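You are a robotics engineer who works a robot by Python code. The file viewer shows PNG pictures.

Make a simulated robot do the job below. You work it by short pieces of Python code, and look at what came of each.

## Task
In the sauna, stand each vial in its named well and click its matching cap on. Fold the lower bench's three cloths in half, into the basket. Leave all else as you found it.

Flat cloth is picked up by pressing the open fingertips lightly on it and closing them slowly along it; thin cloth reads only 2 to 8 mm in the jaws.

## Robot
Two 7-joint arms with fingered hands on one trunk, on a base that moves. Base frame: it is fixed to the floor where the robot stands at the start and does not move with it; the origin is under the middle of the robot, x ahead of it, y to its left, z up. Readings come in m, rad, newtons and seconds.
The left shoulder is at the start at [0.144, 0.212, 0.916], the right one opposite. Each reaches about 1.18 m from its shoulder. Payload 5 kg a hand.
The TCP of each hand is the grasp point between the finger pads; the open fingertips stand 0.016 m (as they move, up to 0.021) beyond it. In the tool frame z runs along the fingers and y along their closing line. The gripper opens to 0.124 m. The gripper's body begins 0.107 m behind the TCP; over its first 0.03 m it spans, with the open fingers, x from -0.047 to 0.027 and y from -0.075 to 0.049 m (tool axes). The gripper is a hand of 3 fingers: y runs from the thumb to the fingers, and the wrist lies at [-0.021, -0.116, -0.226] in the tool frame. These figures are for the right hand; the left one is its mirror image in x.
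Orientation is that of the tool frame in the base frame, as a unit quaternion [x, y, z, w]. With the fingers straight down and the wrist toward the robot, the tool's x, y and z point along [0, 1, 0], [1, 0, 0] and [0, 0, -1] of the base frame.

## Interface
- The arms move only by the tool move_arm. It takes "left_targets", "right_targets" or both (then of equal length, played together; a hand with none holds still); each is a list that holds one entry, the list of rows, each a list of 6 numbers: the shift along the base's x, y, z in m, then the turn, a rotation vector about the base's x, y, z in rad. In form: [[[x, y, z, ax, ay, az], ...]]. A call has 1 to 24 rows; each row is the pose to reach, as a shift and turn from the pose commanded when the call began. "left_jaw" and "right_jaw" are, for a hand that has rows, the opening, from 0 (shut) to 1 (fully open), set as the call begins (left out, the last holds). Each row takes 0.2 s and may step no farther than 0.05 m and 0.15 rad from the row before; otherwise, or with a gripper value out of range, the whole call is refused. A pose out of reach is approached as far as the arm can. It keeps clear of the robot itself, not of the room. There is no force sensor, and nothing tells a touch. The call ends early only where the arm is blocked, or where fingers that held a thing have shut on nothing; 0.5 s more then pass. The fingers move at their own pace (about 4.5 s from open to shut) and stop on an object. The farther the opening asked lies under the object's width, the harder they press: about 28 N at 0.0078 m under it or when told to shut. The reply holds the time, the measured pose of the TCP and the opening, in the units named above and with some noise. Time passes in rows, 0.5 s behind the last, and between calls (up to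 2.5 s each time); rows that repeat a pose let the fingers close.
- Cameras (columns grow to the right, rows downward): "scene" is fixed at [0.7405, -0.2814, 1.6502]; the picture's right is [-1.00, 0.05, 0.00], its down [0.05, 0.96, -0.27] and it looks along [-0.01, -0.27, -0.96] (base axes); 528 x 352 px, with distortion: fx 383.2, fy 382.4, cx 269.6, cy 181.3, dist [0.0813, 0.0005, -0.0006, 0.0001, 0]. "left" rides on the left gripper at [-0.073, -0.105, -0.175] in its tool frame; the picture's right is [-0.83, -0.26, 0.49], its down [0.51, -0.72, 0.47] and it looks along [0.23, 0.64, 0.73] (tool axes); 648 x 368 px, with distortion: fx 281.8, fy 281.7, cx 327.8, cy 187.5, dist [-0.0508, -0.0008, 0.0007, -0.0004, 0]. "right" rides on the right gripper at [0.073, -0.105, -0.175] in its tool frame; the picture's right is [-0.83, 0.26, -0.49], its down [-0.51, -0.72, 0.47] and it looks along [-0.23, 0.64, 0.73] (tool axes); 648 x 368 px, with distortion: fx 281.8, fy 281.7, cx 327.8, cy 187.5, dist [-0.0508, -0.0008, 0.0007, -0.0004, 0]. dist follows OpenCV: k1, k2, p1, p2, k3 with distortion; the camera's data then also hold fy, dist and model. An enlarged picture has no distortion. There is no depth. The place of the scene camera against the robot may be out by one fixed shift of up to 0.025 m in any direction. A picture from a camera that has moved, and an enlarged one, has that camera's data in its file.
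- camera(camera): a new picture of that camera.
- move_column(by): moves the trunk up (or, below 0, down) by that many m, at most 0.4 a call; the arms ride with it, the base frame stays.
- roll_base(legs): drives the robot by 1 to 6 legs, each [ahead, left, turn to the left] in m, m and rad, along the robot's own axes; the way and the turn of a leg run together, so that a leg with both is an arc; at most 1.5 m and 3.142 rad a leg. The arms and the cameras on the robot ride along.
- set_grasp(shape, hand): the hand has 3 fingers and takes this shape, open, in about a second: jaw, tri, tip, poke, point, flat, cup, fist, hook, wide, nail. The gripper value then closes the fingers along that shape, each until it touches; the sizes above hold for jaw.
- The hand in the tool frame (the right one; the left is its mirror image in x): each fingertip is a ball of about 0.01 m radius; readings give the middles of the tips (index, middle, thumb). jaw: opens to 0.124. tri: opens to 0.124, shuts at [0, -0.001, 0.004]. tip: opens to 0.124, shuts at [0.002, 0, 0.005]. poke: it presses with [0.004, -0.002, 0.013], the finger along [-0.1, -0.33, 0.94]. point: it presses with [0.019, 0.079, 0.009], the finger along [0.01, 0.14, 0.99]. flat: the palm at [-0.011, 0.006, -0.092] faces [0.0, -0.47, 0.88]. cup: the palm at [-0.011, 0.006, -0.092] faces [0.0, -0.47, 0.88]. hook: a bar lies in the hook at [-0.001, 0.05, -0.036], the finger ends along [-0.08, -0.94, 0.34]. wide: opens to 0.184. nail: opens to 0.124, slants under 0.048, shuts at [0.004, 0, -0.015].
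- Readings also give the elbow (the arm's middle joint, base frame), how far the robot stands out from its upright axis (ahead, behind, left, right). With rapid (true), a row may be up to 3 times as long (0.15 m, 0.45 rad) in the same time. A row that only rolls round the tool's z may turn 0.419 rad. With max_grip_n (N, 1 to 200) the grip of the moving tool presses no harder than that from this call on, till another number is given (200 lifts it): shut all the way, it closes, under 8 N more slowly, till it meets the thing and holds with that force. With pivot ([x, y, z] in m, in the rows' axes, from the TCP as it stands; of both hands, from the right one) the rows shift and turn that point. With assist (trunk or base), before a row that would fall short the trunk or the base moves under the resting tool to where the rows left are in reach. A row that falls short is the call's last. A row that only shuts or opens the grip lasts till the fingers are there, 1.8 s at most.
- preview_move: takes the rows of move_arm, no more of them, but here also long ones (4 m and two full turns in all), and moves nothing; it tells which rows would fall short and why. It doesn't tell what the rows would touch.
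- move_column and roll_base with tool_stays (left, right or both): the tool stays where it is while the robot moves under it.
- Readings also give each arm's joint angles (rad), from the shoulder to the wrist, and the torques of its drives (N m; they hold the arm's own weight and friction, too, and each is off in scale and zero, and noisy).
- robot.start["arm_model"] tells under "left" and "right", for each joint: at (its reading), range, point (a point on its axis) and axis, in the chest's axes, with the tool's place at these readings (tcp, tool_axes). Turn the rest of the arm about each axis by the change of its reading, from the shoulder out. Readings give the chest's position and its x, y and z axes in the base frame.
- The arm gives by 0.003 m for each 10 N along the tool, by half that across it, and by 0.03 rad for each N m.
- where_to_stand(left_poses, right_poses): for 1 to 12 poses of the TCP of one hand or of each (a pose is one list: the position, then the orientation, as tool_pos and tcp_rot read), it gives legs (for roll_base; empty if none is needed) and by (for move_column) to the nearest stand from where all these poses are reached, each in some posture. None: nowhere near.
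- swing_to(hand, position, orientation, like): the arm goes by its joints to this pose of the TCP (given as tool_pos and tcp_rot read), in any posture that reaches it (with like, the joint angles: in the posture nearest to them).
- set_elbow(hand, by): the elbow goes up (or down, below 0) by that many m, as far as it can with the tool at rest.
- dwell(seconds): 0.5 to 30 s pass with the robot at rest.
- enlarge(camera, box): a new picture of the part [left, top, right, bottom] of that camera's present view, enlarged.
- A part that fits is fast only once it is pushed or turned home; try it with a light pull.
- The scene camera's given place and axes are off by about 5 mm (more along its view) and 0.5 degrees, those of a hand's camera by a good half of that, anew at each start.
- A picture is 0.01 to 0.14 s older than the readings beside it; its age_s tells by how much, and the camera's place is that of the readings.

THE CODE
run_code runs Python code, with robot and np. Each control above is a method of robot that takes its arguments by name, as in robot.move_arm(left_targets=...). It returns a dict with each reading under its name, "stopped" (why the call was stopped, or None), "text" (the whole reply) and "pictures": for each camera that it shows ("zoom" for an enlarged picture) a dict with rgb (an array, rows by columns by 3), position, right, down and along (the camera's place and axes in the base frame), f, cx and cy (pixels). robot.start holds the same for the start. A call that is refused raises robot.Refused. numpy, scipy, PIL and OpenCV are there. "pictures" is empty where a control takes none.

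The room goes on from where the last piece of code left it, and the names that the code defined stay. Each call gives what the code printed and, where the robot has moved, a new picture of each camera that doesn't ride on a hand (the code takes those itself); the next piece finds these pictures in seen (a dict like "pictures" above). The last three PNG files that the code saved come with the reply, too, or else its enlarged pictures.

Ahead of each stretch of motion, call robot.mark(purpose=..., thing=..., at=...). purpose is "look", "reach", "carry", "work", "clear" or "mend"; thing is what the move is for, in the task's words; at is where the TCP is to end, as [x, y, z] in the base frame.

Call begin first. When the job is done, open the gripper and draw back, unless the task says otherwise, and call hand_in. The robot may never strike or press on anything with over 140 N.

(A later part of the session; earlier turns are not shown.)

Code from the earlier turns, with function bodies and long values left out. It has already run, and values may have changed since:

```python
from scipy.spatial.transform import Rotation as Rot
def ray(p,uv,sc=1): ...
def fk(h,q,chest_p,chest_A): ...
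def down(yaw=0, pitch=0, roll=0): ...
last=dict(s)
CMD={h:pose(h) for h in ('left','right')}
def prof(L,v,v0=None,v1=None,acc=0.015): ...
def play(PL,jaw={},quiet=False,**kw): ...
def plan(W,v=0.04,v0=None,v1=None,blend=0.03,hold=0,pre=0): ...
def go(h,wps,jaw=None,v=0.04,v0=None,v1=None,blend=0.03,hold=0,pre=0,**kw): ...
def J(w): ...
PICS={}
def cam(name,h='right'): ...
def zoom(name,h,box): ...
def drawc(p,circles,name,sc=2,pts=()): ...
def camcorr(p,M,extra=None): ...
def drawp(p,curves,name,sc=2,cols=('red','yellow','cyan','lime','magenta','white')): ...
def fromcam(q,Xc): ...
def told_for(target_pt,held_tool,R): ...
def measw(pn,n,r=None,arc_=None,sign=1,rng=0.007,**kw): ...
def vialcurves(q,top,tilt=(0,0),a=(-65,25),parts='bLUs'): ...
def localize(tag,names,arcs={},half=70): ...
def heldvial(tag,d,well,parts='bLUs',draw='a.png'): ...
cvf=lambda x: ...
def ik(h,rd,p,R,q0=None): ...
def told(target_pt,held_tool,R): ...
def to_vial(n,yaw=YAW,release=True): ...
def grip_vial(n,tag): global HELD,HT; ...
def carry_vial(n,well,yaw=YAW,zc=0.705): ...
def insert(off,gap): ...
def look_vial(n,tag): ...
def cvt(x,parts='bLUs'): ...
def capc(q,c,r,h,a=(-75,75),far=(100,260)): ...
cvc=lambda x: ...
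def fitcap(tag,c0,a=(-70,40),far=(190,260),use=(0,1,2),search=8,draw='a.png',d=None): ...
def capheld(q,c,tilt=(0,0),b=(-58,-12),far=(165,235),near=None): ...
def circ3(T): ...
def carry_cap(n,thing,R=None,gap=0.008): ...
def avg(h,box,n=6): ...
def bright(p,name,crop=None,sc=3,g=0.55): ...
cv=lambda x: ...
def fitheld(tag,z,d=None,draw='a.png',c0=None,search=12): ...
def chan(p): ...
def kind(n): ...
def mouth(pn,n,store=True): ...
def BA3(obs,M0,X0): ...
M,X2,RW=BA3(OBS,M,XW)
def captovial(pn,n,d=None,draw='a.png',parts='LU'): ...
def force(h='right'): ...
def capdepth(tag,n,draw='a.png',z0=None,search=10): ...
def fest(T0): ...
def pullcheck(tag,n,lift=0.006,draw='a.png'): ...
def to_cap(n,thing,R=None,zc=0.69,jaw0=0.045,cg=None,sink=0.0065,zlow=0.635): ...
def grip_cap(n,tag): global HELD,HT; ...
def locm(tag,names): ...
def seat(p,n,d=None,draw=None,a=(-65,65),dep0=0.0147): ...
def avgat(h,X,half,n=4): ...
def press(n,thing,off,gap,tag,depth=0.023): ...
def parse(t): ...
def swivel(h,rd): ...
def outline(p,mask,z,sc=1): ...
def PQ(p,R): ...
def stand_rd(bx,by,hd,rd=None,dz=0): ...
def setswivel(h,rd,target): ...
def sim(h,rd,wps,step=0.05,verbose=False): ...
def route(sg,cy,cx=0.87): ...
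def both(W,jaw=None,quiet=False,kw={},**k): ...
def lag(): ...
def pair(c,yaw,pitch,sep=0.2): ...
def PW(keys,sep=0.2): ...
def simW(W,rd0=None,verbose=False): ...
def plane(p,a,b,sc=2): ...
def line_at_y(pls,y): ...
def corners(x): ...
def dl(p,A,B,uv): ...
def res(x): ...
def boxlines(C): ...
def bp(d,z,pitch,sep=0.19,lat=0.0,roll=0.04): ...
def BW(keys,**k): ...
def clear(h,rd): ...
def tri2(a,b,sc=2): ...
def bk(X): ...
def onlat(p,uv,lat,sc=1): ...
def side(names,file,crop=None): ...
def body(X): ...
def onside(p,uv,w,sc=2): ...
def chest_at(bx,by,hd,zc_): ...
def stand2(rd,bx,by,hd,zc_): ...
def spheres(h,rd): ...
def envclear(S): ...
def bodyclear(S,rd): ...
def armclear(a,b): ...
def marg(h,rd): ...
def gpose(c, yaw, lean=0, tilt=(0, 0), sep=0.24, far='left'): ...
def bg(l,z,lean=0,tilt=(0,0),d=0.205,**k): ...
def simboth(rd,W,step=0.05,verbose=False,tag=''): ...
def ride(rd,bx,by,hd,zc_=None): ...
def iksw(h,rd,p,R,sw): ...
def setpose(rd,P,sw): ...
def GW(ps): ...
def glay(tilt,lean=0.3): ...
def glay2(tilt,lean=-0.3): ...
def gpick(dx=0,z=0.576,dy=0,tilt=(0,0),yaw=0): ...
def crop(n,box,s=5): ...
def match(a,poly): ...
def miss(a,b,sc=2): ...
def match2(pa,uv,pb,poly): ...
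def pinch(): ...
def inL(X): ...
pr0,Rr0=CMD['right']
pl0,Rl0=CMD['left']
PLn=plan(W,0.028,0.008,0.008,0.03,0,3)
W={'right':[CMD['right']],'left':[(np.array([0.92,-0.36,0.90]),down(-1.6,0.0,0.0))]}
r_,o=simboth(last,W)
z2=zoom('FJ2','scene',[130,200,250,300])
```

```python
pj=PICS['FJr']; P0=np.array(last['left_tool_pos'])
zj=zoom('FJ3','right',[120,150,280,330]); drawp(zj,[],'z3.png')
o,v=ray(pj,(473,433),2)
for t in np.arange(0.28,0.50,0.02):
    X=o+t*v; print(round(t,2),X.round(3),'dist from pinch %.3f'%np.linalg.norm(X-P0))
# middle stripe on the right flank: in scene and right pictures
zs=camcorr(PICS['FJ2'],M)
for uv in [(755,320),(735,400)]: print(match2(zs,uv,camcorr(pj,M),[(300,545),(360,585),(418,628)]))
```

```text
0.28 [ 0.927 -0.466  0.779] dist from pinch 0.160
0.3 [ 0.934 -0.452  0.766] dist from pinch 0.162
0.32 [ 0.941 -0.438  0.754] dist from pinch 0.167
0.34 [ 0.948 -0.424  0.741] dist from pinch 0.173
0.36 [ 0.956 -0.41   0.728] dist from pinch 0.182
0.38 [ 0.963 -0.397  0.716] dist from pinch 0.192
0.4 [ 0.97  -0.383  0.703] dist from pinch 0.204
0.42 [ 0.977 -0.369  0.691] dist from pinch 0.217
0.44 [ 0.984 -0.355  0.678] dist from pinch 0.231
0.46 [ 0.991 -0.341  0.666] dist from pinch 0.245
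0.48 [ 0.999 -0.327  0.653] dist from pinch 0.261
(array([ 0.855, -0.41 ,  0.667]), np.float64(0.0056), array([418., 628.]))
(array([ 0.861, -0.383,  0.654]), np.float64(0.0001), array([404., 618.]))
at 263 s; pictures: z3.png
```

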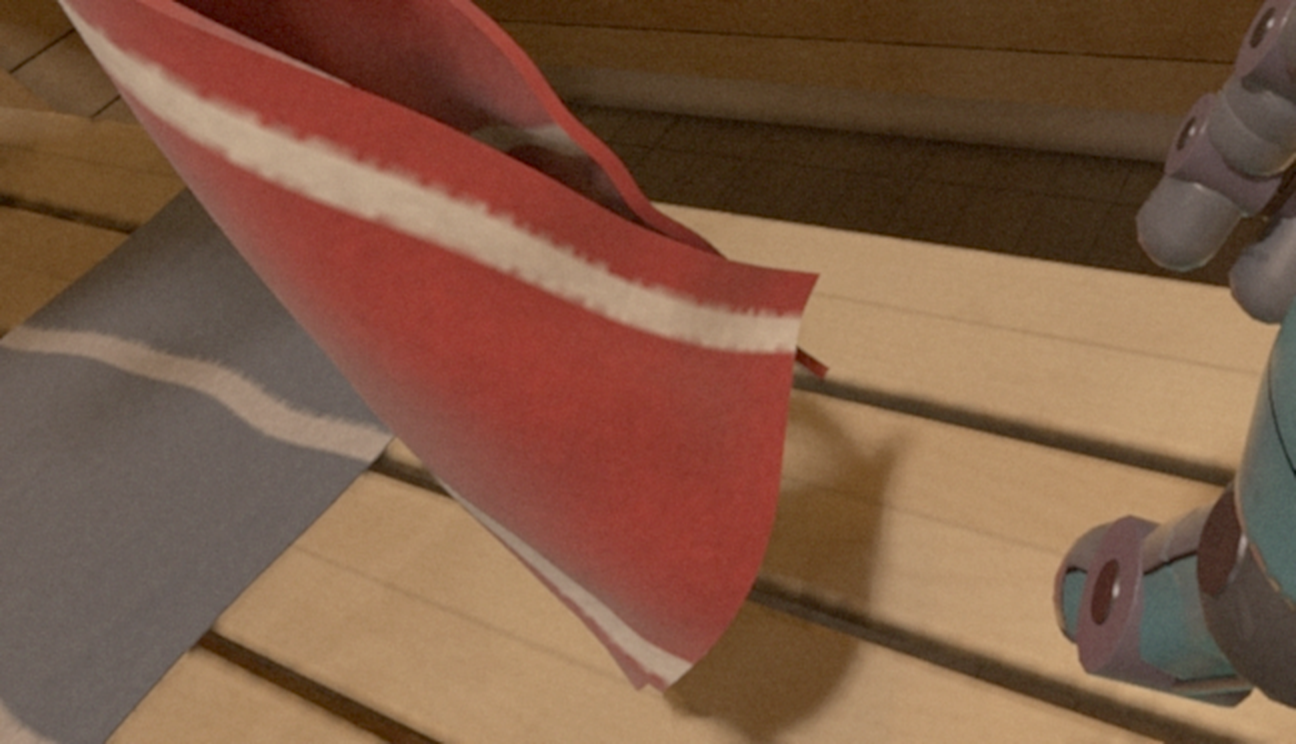

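```python
PL0=np.array([0.89,-0.36,0.905]); yawL=-2.75
C4p=PL0+Rot.from_euler('z',yawL+1.6).apply(np.array([0.978,-0.367,0.69])-P0); print(C4p)
RR_=down(0.75,0.0,1.05); ax=RR_.apply([0,0,1]); print(ax,RR_.apply([1,0,0]))
GP=C4p+0.024*RR_.apply([1,0,0])+0.021*ax
W={'right':[(GP-0.10*ax,RR_)],'left':[(PL0,down(yawL,0,0))]}
r_,o=simboth(last,W); print(np.round(r_['left_joint angles'],2),np.round(r_['right_joint angles'],2))
r2_,o=simboth(r_,{'right':[(GP,RR_)],'left':W['left']}); print(spheres('right',r2_).round(3))
```

```text
[ 0.9073 -0.4158  0.6955]
[-0.5913  0.6347 -0.4976] [-0.3392  0.3641  0.8674]
 | R sw 21 d 0.59-0.74 mg 0.42(j6) wall 0.15 ub 0.05 lb 0.13 body 0.18 err 0.000 | L sw 87 d 0.57-0.63 mg 0.42(j6) wall 0.59 ub 0.10 lb 0.37 body 0.27 err 0.000 | arms 0.16
[ 2.07  0.78 -1.51  1.8   2.17 -1.59 -1.56] [ 1.09  0.21 -0.33  1.43  1.5  -1.58 -0.02]
 | R sw 20 d 0.71-0.73 mg 0.45(j6) wall 0.23 ub 0.07 lb 0.11 body 0.17 err 0.000 | L sw 87 d 0.63-0.63 mg 0.42(j6) wall 0.60 ub 0.10 lb 0.37 body 0.27 err 0.000 | arms 0.14
[[ 0.445 -0.679  0.868  0.06 ]
 [ 0.516 -0.714  0.719  0.07 ]
 [ 0.642 -0.695  0.717  0.06 ]
 [ 0.726 -0.675  0.741  0.065]
 [ 0.802 -0.657  0.761  0.087]
 [ 0.877 -0.639  0.782  0.06 ]
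 [ 0.943 -0.624  0.8    0.06 ]
 [ 0.943 -0.542  0.772  0.045]
 [ 0.948 -0.459  0.751  0.045]
 [ 0.941 -0.415  0.736  0.03 ]
 [ 0.893 -0.459  0.736  0.025]
 [ 0.889 -0.55   0.856  0.025]
 [ 0.899 -0.406  0.716  0.022]]
at 263 s; pictures: none, as the robot has not moved
```

```python
robot.mark(purpose='mend',thing='red cloth',at=list(map(float,GP)))
r=both(W,v=0.032,v0=0.01,v1=0.005)
pinch()
p=cam('FKr','right'); drawc(p,[],'FK_right.png',pts=[GP,C4p])
z2=zoom('FK2','scene',[140,180,260,290]); drawp(z2,[],'z2.png')
z3=zoom('FK3','right',[180,150,360,330]); drawp(z3,[],'z3.png')
```

```text
right pos [ 0.9452 -0.4571  0.756 ] cmd [ 0.9459 -0.4572  0.7556] ypr [0.75  0.003 1.05 ] w 0.0543 elbow [0.571, -0.739, 0.7561]
left pos [ 0.8897 -0.3594  0.9046] cmd [ 0.89  -0.36   0.905] ypr [-2.746  0.001  0.002] w 0.0 elbow [0.8009, 0.059, 1.1219]
t 266.0 stopped None base [0.2729, -0.3866, -0.151] chest [0.3434, -0.3986, 1.159]
left i-t 0.0194 m-t 0.0215 ty -0.0100 w 0.0000 lag [-0.0003  0.0006 -0.0004]
right i-t 0.0768 m-t 0.0772 ty -0.0390 w 0.0543 lag [-0.0007  0.0001  0.0004]
at 267 s; pictures: scene, FK_right.png, z2.png, z3.png
```

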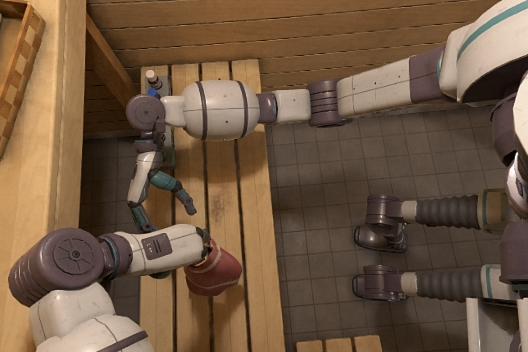

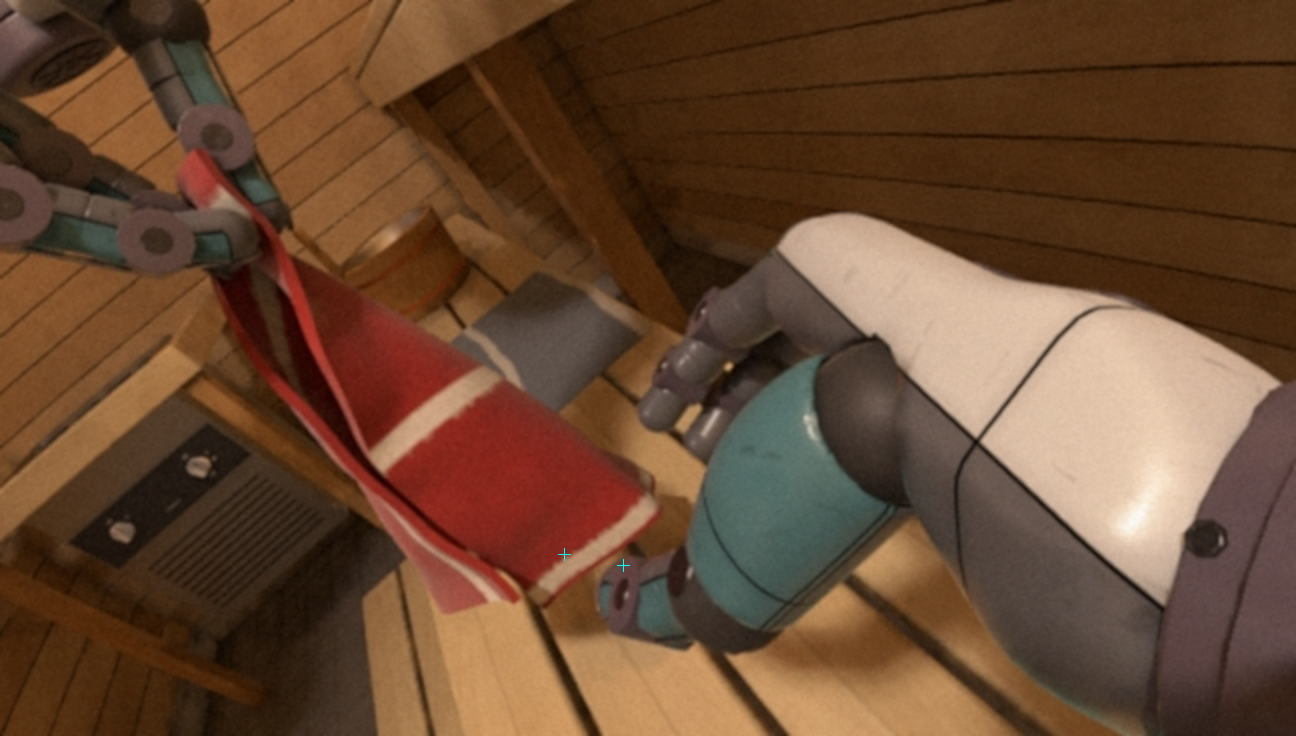

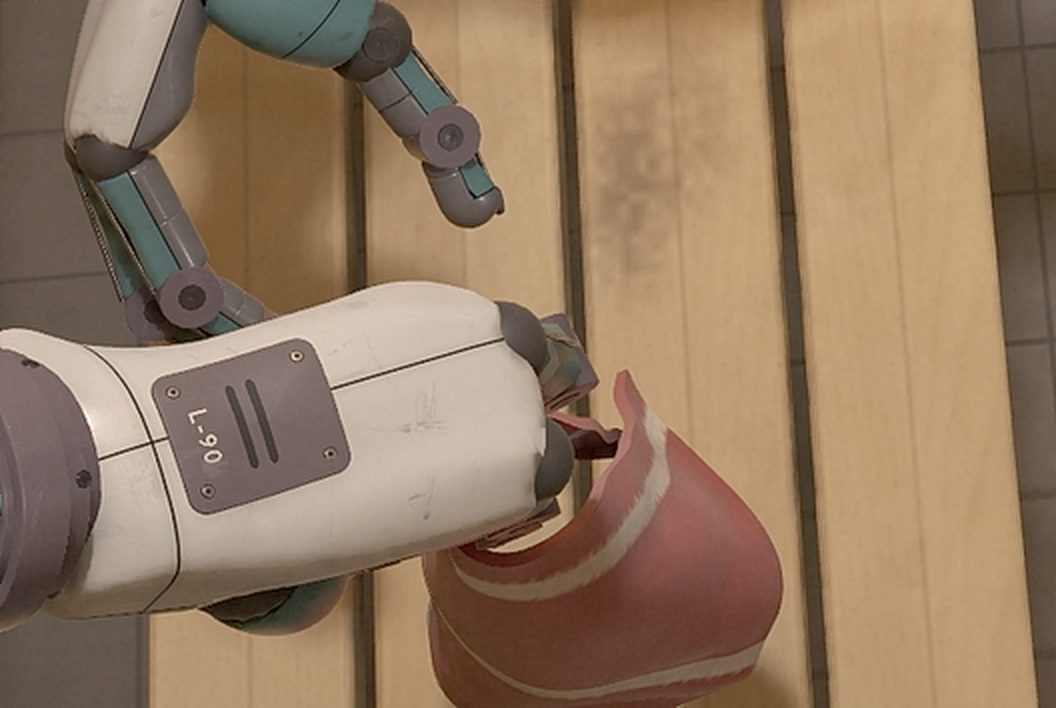

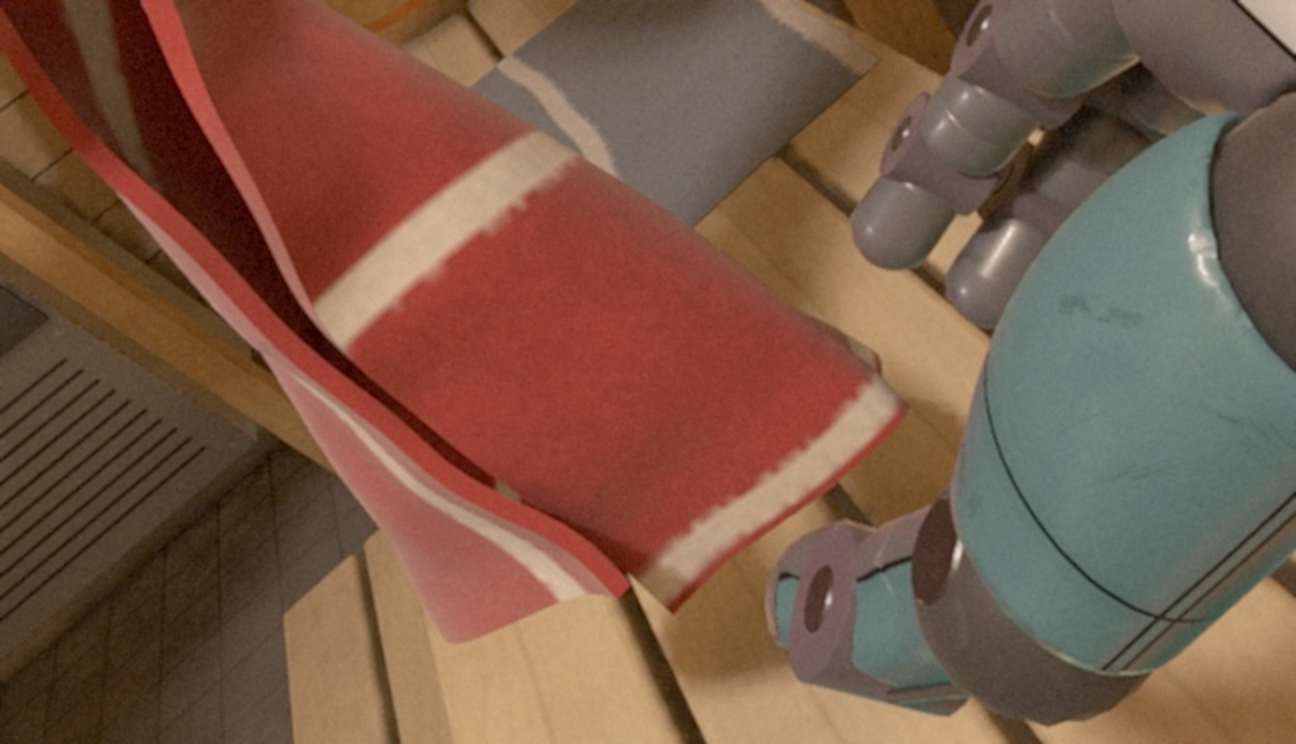

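```python
zs=camcorr(PICS['FK2'],M); zk=camcorr(PICS['FK3'],M)
zz=zoom('FK4','scene',[195,228,235,268]); drawp(zz,[],'z2.png')
for n,a,b in [('C4',(624,372),(622,590)),('stripe end',(657,420),(568,597)),('C2',(612,445),(675,607))]: print(n,tri2((zs,a),(zk,b)))
hemR=[(622,590),(570,540),(480,490),(400,430),(300,355),(200,250),(100,160)]
for uv in [(626,400),(628,430),(612,470),(595,500),(570,530)]: print('hem',match2(zs,uv,zk,hemR))
edgeR=[(675,607),(630,570),(520,500),(430,425),(340,345),(270,240),(200,110)]
for uv in [(600,428),(580,424),(560,415)]: print('C2 edge',match2(zs,uv,zk,edgeR))
for uv in [(700,455),(740,505),(775,560)]: print('side edge',match2(zs,uv,zk,[(568,597),(510,618),(450,640)]))
# C4 from the two right-hand views, in the left hand's frame
def inhand(p,uv,sc=2):
    o,v=ray(p,uv,sc); R=Rot.from_quat(p['rd']['left_tcp_rot']); return R.inv().apply(o-p['rd']['left_tool_pos']),R.inv().apply(v)
def tri_h(a,b):
    (o1,v1),(o2,v2)=inhand(*a),inhand(*b); t=np.linalg.lstsq(np.c_[v1,-v2],o2-o1,rcond=None)[0]; X=(o1+t[0]*v1+o2+t[1]*v2)/2
    return (Rot.from_quat(last['left_tcp_rot']).apply(X)+last['left_tool_pos']).round(4),np.linalg.norm(o1+t[0]*v1-o2-t[1]*v2).round(4)
print('C4 told',tri_h((PICS['FJ3'],(819,274)),(PICS['FK3'],(620,594))),'stripe',tri_h((PICS['FJ3'],(799,334)),(PICS['FK3'],(568,597))),'C2',tri_h((PICS['FJ3'],(826,373)),(PICS['FK3'],(675,607))))
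```

```text
C4 (array([ 0.8668, -0.4193,  0.7224]), np.float64(0.009686423023915609))
stripe end (array([ 0.8537, -0.4024,  0.7173]), np.float64(0.005842975172133013))
C2 (array([ 0.8703, -0.3989,  0.6899]), np.float64(0.002904769693709622))
hem (array([ 0.865, -0.411,  0.715]), np.float64(0.006), array([622., 590.]))
hem (array([ 0.864, -0.401,  0.707]), np.float64(0.002), array([622., 590.]))
hem (array([ 0.856, -0.378,  0.801]), np.float64(0.0001), array([293., 348.]))
hem (array([ 0.856, -0.365,  0.835]), np.float64(0.0001), array([162., 216.]))
hem (array([ 0.858, -0.356,  0.85 ]), np.float64(0.0074), array([100., 160.]))
C2 edge (array([ 0.866, -0.397,  0.755]), np.float64(0.0), array([492., 477.]))
C2 edge (array([ 0.867, -0.394,  0.794]), np.float64(0.0), array([368., 370.]))
C2 edge (array([ 0.871, -0.395,  0.813]), np.float64(0.0001), array([313., 305.]))
side edge (array([ 0.835, -0.39 ,  0.717]), np.float64(0.0), array([489., 626.]))
side edge (array([ 0.822, -0.372,  0.705]), np.float64(0.0001), array([469., 633.]))
side edge (array([ 0.811, -0.353,  0.69 ]), np.float64(0.0002), array([464., 635.]))
C4 told (array([ 0.8673, -0.4144,  0.7231]), np.float64(0.0008)) stripe (array([ 0.8537, -0.3989,  0.7196]), np.float64(0.0004)) C2 (array([ 0.8652, -0.3968,  0.6902]), np.float64(0.0024))
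at 269 s; pictures: z2.png
```

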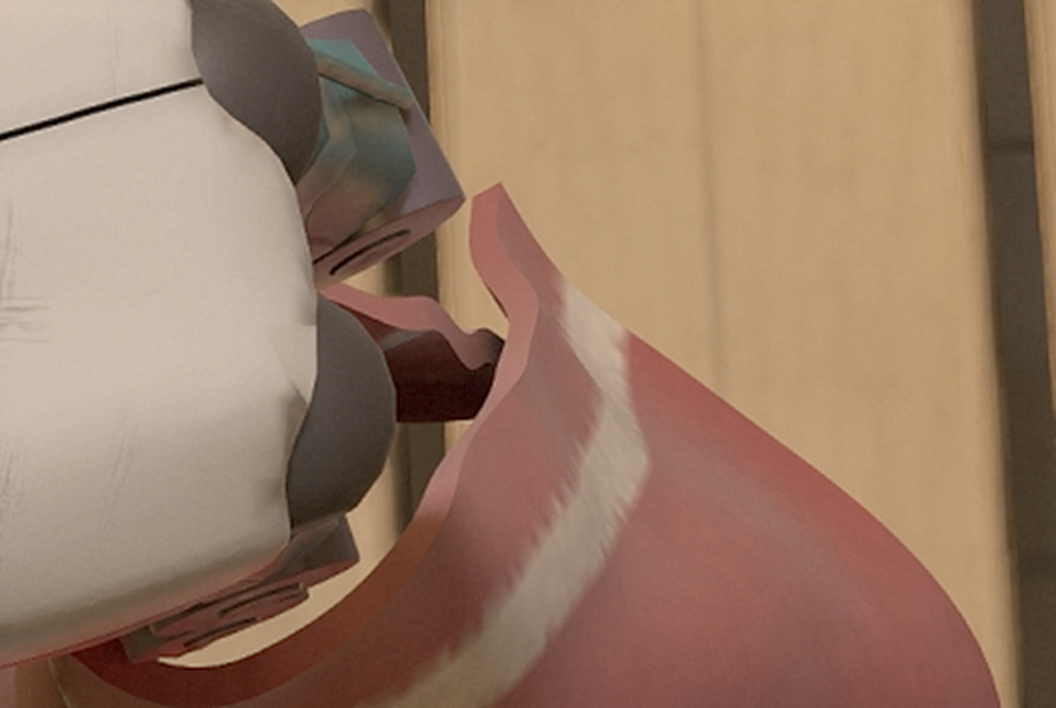

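```python
RR_=down(0.72,0.0,1.28); ax=RR_.apply([0,0,1]); ny=RR_.apply([0,1,0]); hx=RR_.apply([1,0,0]); C4t=np.array([0.867,-0.4145,0.723])
print(ax,ny,hx)
GP=C4t+0.022*hx+0.014*ax-0.010*ny
W={'right':[(GP-0.055*ax,RR_),(GP,RR_)],'left':[CMD['left']]*2}
r_,o=simboth(last,W); print(GP)
robot.mark(purpose='mend',thing='red cloth',at=list(map(float,GP)))
r=go('right',W['right'],jaw=J(0.036),v=0.016,v0=0.008,v1=0.004,blend=0.015)
z2=zoom('FL2','scene',[180,215,240,275]); drawp(z2,[],'z2.png')
z3=zoom('FL3','right',[240,160,400,320]); drawp(z3,[],'z3.png')
z1=zoom('FL1','left',[300,170,500,368]); drawp(z1,[],'z1.png')
```

```text
[-0.6317  0.7202 -0.2867] [0.7518 0.6594 0.    ] [-0.1891  0.2156  0.958 ]
 | R sw 17 d 0.69-0.72 mg 0.42(j6) wall 0.22 ub 0.09 lb 0.09 body 0.16 err 0.000 | L sw 87 d 0.63-0.63 mg 0.41(j6) wall 0.60 ub 0.10 lb 0.37 body 0.27 err 0.000 | arms 0.13
[ 0.8465 -0.4063  0.7401]
right pos [ 0.8465 -0.4057  0.7403] cmd [ 0.8465 -0.4063  0.7401] ypr [0.719 0.001 1.277] w 0.0372 elbow [0.477, -0.729, 0.708]
t 271.1 stopped None base [0.2729, -0.3866, -0.151] chest [0.3435, -0.3986, 1.1589]
at 273 s; pictures: scene, z2.png, z3.png, z1.png
```

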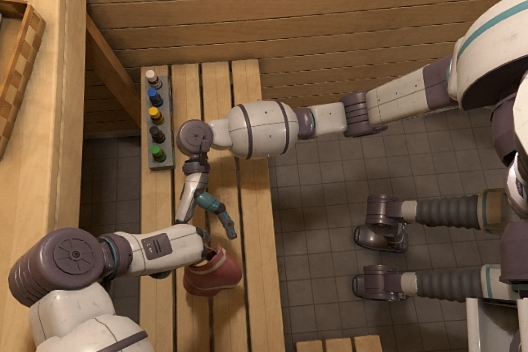

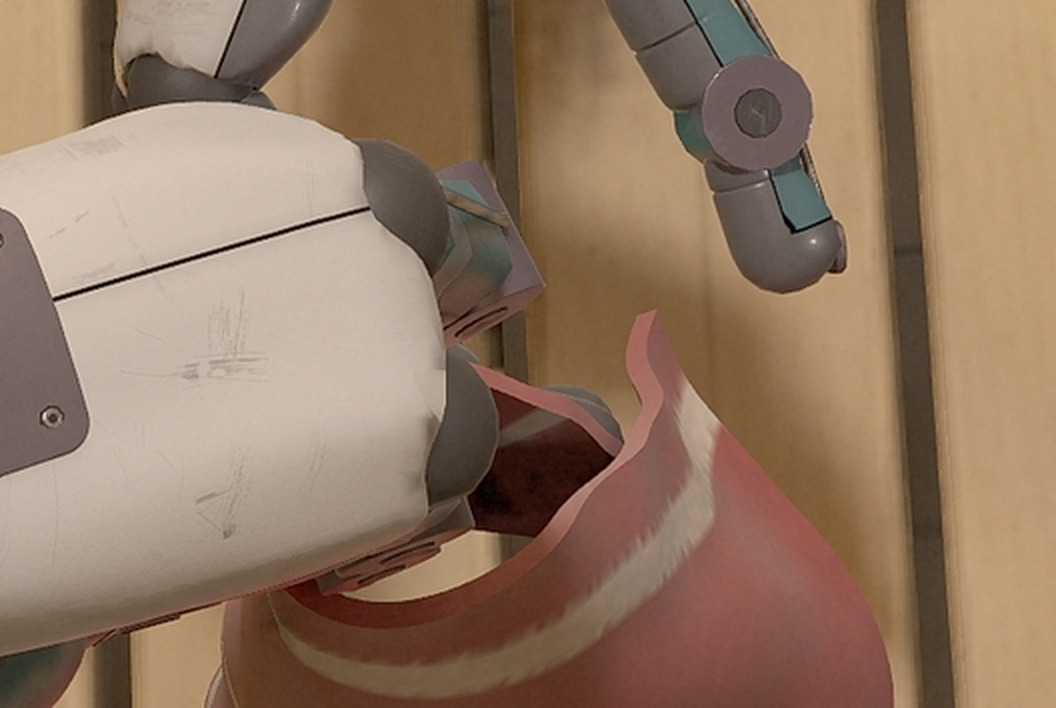

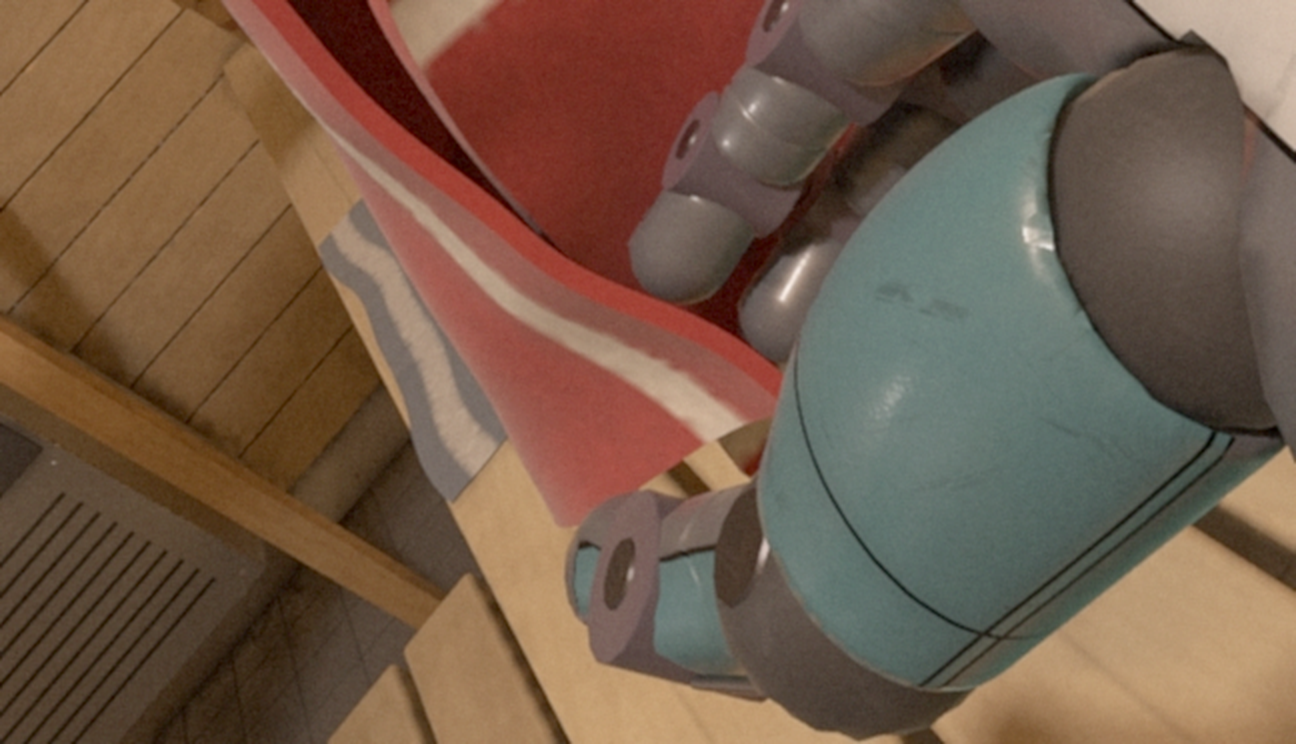

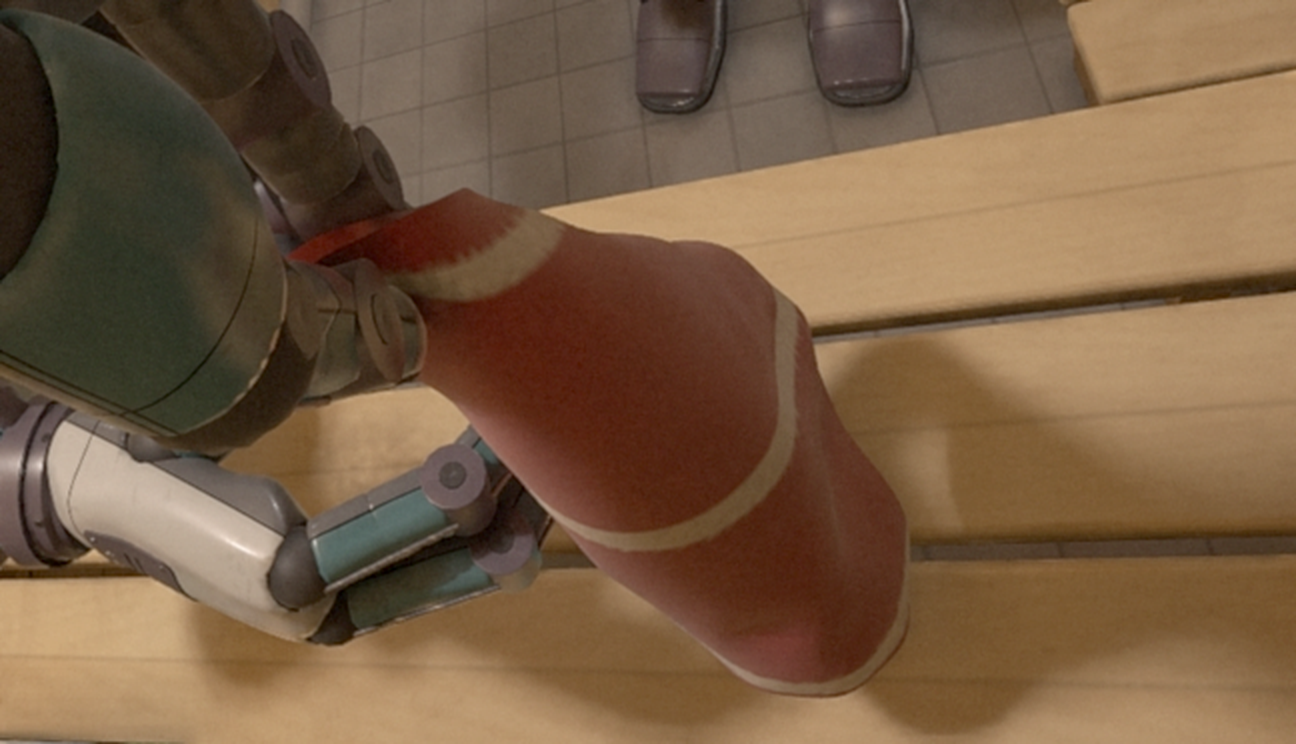

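```python
GP2=GP+0.016*ax+0.002*ny
r=go('right',[(GP2,RR_)],v=0.008,v0=0.005,v1=0.004)
z2=zoom('FM2','scene',[180,215,240,275]); drawp(z2,[],'z2.png')
z3=zoom('FM3','right',[240,160,400,320]); drawp(z3,[],'z3.png')
```

```text
right pos [ 0.8379 -0.3935  0.736 ] cmd [ 0.8379 -0.3934  0.7355] ypr [ 0.72  -0.     1.278] w 0.0372 elbow [0.4689, -0.724, 0.7039]
t 275.4 stopped None base [0.2729, -0.3866, -0.151] chest [0.3436, -0.3986, 1.1589]
at 276 s; pictures: scene, z2.png, z3.png
```

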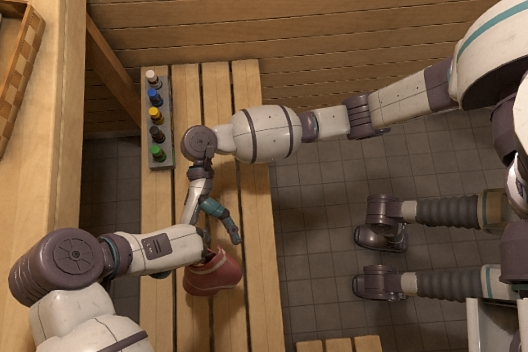

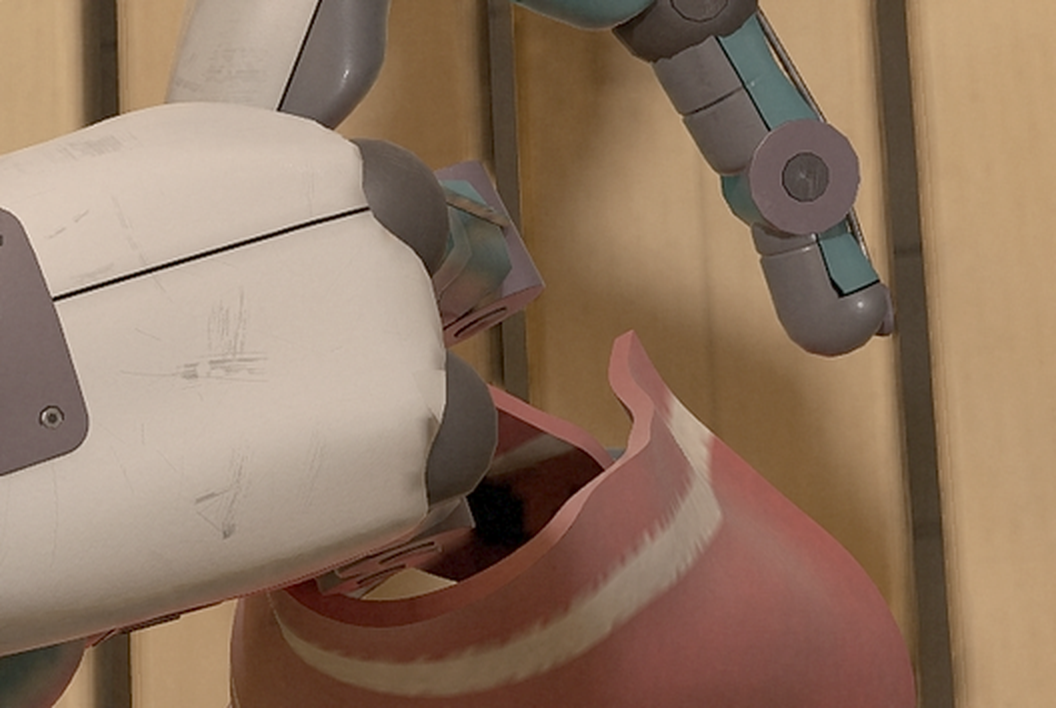

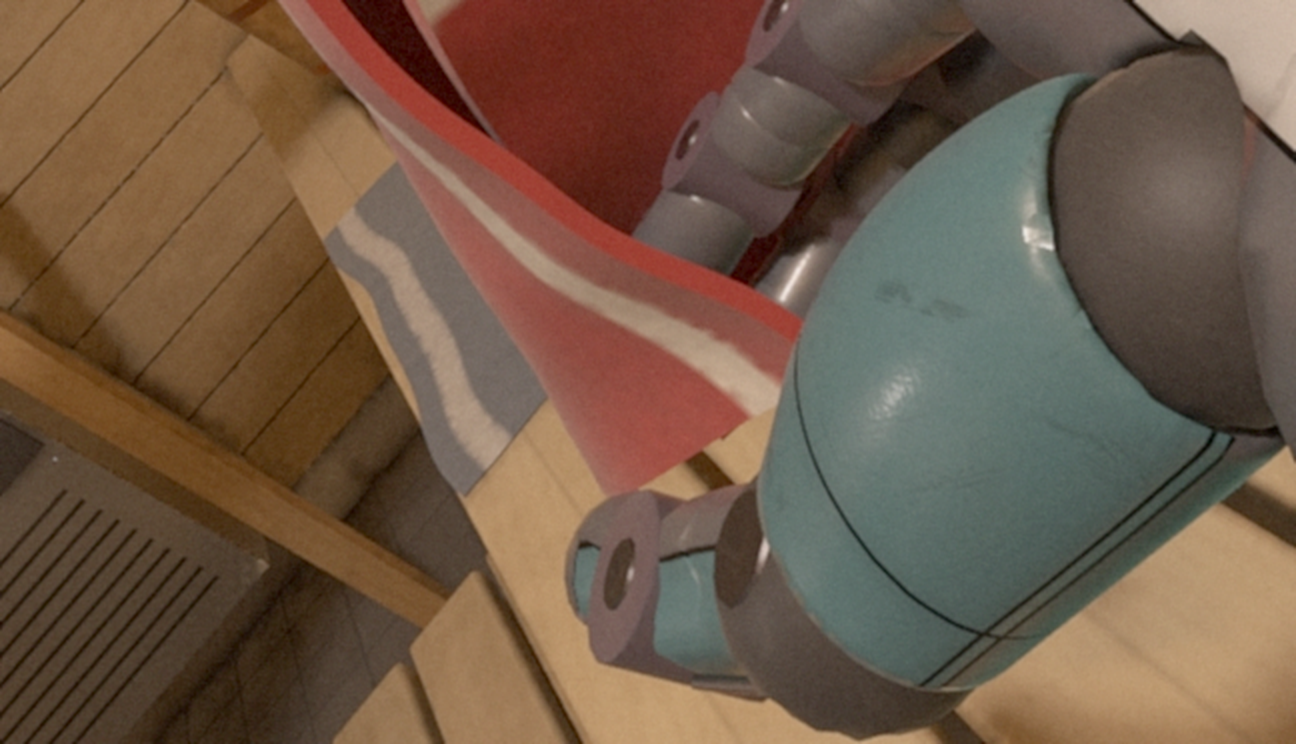

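```python
r=go('right',[(GP2+0.006*ny+0.003*ax,RR_)],jaw=0,v=0.001,v0=0.001,v1=0.001,hold=2,max_grip_n=8)
pinch()
z2=zoom('FN2','scene',[180,215,240,275]); drawp(z2,[],'z2.png')
z3=zoom('FN3','right',[240,160,400,320]); drawp(z3,[],'z3.png')
```

```text
right pos [ 0.8401 -0.3876  0.735 ] cmd [ 0.8405 -0.3873  0.7346] ypr [ 0.72  -0.     1.278] w 0.0 elbow [0.4719, -0.7201, 0.7041]
t 279.6 stopped None base [0.2729, -0.3866, -0.151] chest [0.3435, -0.3987, 1.1589]
left i-t 0.0194 m-t 0.0215 ty -0.0100 w 0.0000 lag [-0.0002  0.0007 -0.0004]
right i-t 0.0205 m-t 0.0225 ty -0.0142 w 0.0000 lag [-0.0004 -0.0003  0.0004]
at 280 s; pictures: scene, z2.png, z3.png
```

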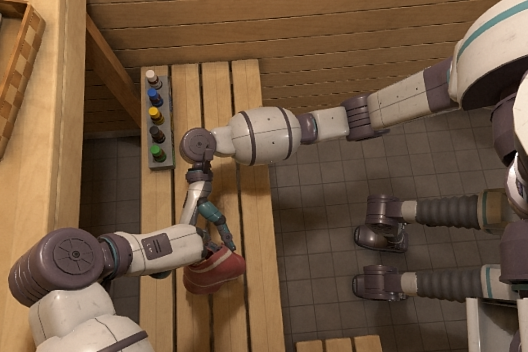

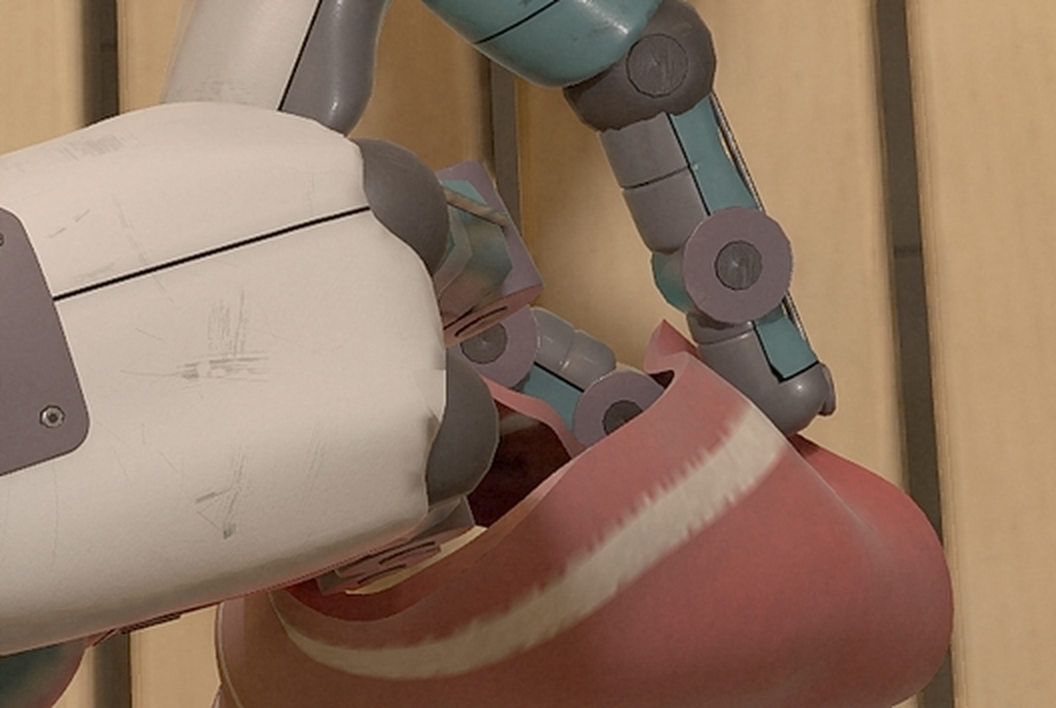

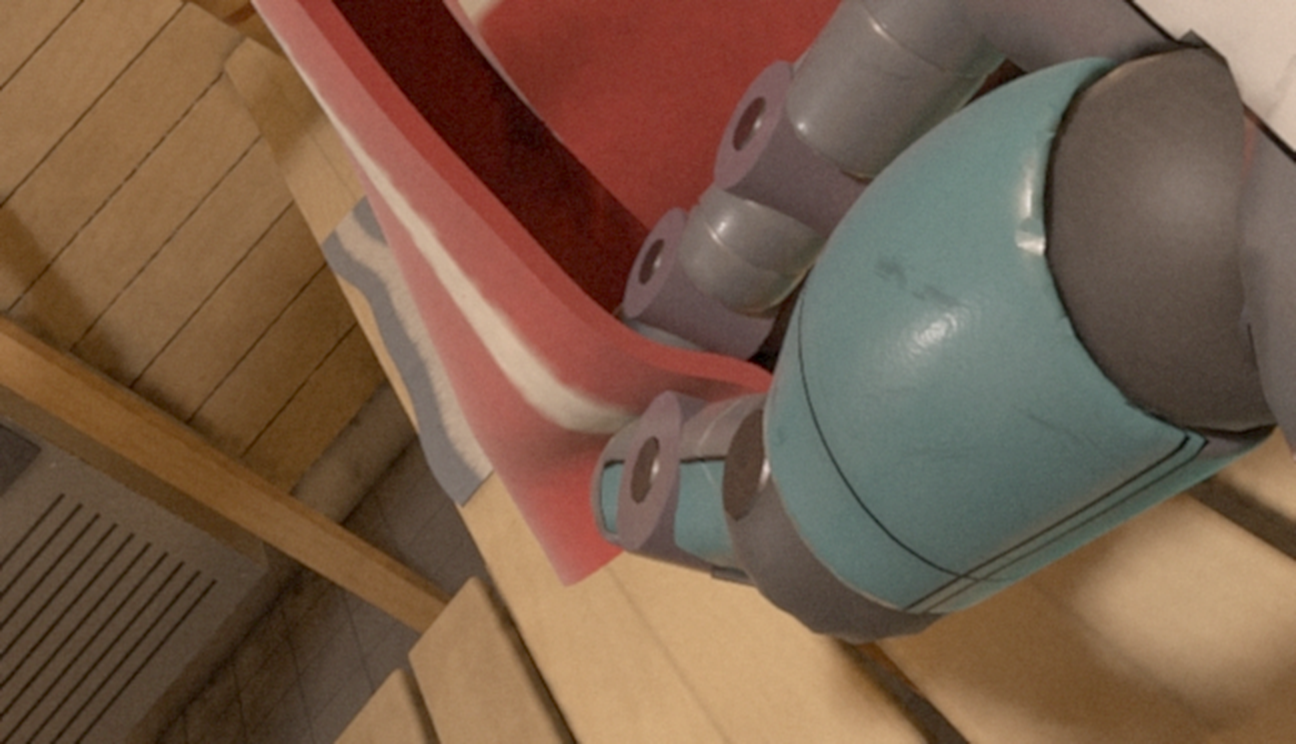

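```python
W={'right':[(np.array([0.83,-0.425,0.745]),down(0.55,0,1.15)),(np.array([0.85,-0.495,0.785]),down(0.3,0,0.75)),(np.array([0.905,-0.562,0.855]),down(0.08,0.06,0.35)),(np.array([0.95,-0.608,0.915]),down(-0.05,0.15,0.04))],
   'left':[(np.array([0.895,-0.36,0.905]),down(-1.85,0,0)),(np.array([0.905,-0.365,0.90]),down(-0.95,0,0)),(np.array([0.93,-0.38,0.905]),down(-0.3,0.06,-0.02)),(np.array([0.96,-0.41,0.915]),down(-0.05,0.15,-0.04))]}
def sync_plan(W,v=0.03,v0=0.008,v1=0.008,smooth=0.25):
    # both hands pass their waypoints together
    from scipy.spatial.transform import Slerp
    hs=list(W); P={h:np.array([CMD[h][0]]+[w[0] for w in W[h]]) for h in hs}; Rs={h:Rot.concatenate([CMD[h][1]]+[w[1] for w in W[h]]) for h in hs}
    n=len(W[hs[0]]); seg=[max(max(np.linalg.norm(P[h][i+1]-P[h][i]),(Rs[h][i+1]*Rs[h][i].inv()).magnitude()/3) for h in hs) for i in range(n)]; S=np.r_[0,np.cumsum(seg)]
    out={}
    for h in hs:
        sl=Slerp(S,Rs[h]); lin=lambda x,h=h: np.array([np.interp(x,S,P[h][:,k]) for k in range(3)]); L=[]
        for x in prof(S[-1],v,v0,v1)*S[-1]:
            x=min(x,S[-1]); p=lin(x)
            for i in range(1,n):
                b=min(seg[i-1],seg[i])*0.45
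                if abs(x-S[i])<b: t=(x-S[i]+b)/(2*b); p=(1-t)**2*lin(S[i]-b)+2*t*(1-t)*P[h][i]+t*t*lin(S[i]+b)
            L.append((p,sl(x)))
        out[h]=L
    return out
def simPL(rd,PL,tag='',verbose=False):
    rd=dict(rd); o=[]
    for i in range(len(PL['right'])):
        row=[]; S={}
        for h in ('right','left'):
            p,R=PL[h][i]; rd=ik(h,rd,p,R); S[h]=spheres(h,rd); t=fk(h,rd[h+'_joint angles'],np.array(rd['chest position']),rd['chest axes'])[0]
            row+=[*swivel(h,rd),*marg(h,rd),*envclear(np.vstack([S[h][:9],S[h][11:12],S[h][12:]])),bodyclear(S[h],rd),np.linalg.norm(t-p)]
        row+=[armclear(S['right'],S['left']),np.linalg.norm(PL['right'][i][0]-PL['left'][i][0])]; o.append(row)
        if verbose: print(((PL['right'][i][0]+PL['left'][i][0])/2).round(2),'R',np.round(row[:9],2),'L',np.round(row[9:18],2),np.round(row[18:],3))
    o=np.array(o); s=tag+' rows %d'%len(o)
    for h,k in (('R',0),('L',9)):
        i=o[:,k+2].argmin(); s+=' | %s sw %.0f d %.2f-%.2f mg %.2f(j%d) wall %.2f ub %.2f lb %.2f body %.2f err %.3f'%(h,o[-1,k],o[:,k+1].min(),o[:,k+1].max(),o[i,k+2],o[i,k+3],*o[:,k+4:k+8].min(0),o[:,k+8].max())
    print(s,'| arms %.2f sep %.3f-%.3f'%(o[:,18].min(),o[:,19].min(),o[:,19].max())); return rd,o
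PLn=sync_plan(W,0.034,0.012,0.008); rdA,o=simPL(last,PLn,'unfurl')
```

```text
unfurl rows 30 | R sw 39 d 0.47-0.68 mg 0.27(j6) wall 0.09 ub 0.12 lb 0.09 body 0.17 err 0.000 | L sw 91 d 0.44-0.63 mg 0.21(j4) wall 0.52 ub 0.10 lb 0.39 body 0.23 err 0.000 | arms 0.02 sep 0.179-0.198
at 280 s; pictures: none, as the robot has not moved
```

```python
robot.mark(purpose='mend',thing='red cloth',at=[0.955,-0.51,0.915])
r=play(PLn)
pinch()
for h in ('right','left'):
    p=cam('FO'+h[0],h); drawp(p,[],'FO_%s.png'%h)
```

```text
right pos [ 0.9496 -0.6073  0.9154] cmd [ 0.95  -0.608  0.915] ypr [-0.051 -0.152  0.038] w 0.0 elbow [0.5709, -0.8699, 0.8258]
left pos [ 0.9597 -0.4103  0.9152] cmd [ 0.96  -0.41   0.915] ypr [-0.051 -0.147 -0.04 ] w 0.0 elbow [0.7941, 0.07, 1.134]
t 286.7 stopped None base [0.2729, -0.3866, -0.151] chest [0.3434, -0.3986, 1.1587]
left i-t 0.0212 m-t 0.0239 ty -0.0120 w 0.0000 lag [-0.0003 -0.0003  0.0002]
right i-t 0.0205 m-t 0.0224 ty -0.0138 w 0.0000 lag [-0.0004  0.0007  0.0004]
at 288 s; pictures: scene, FO_right.png, FO_left.png
```

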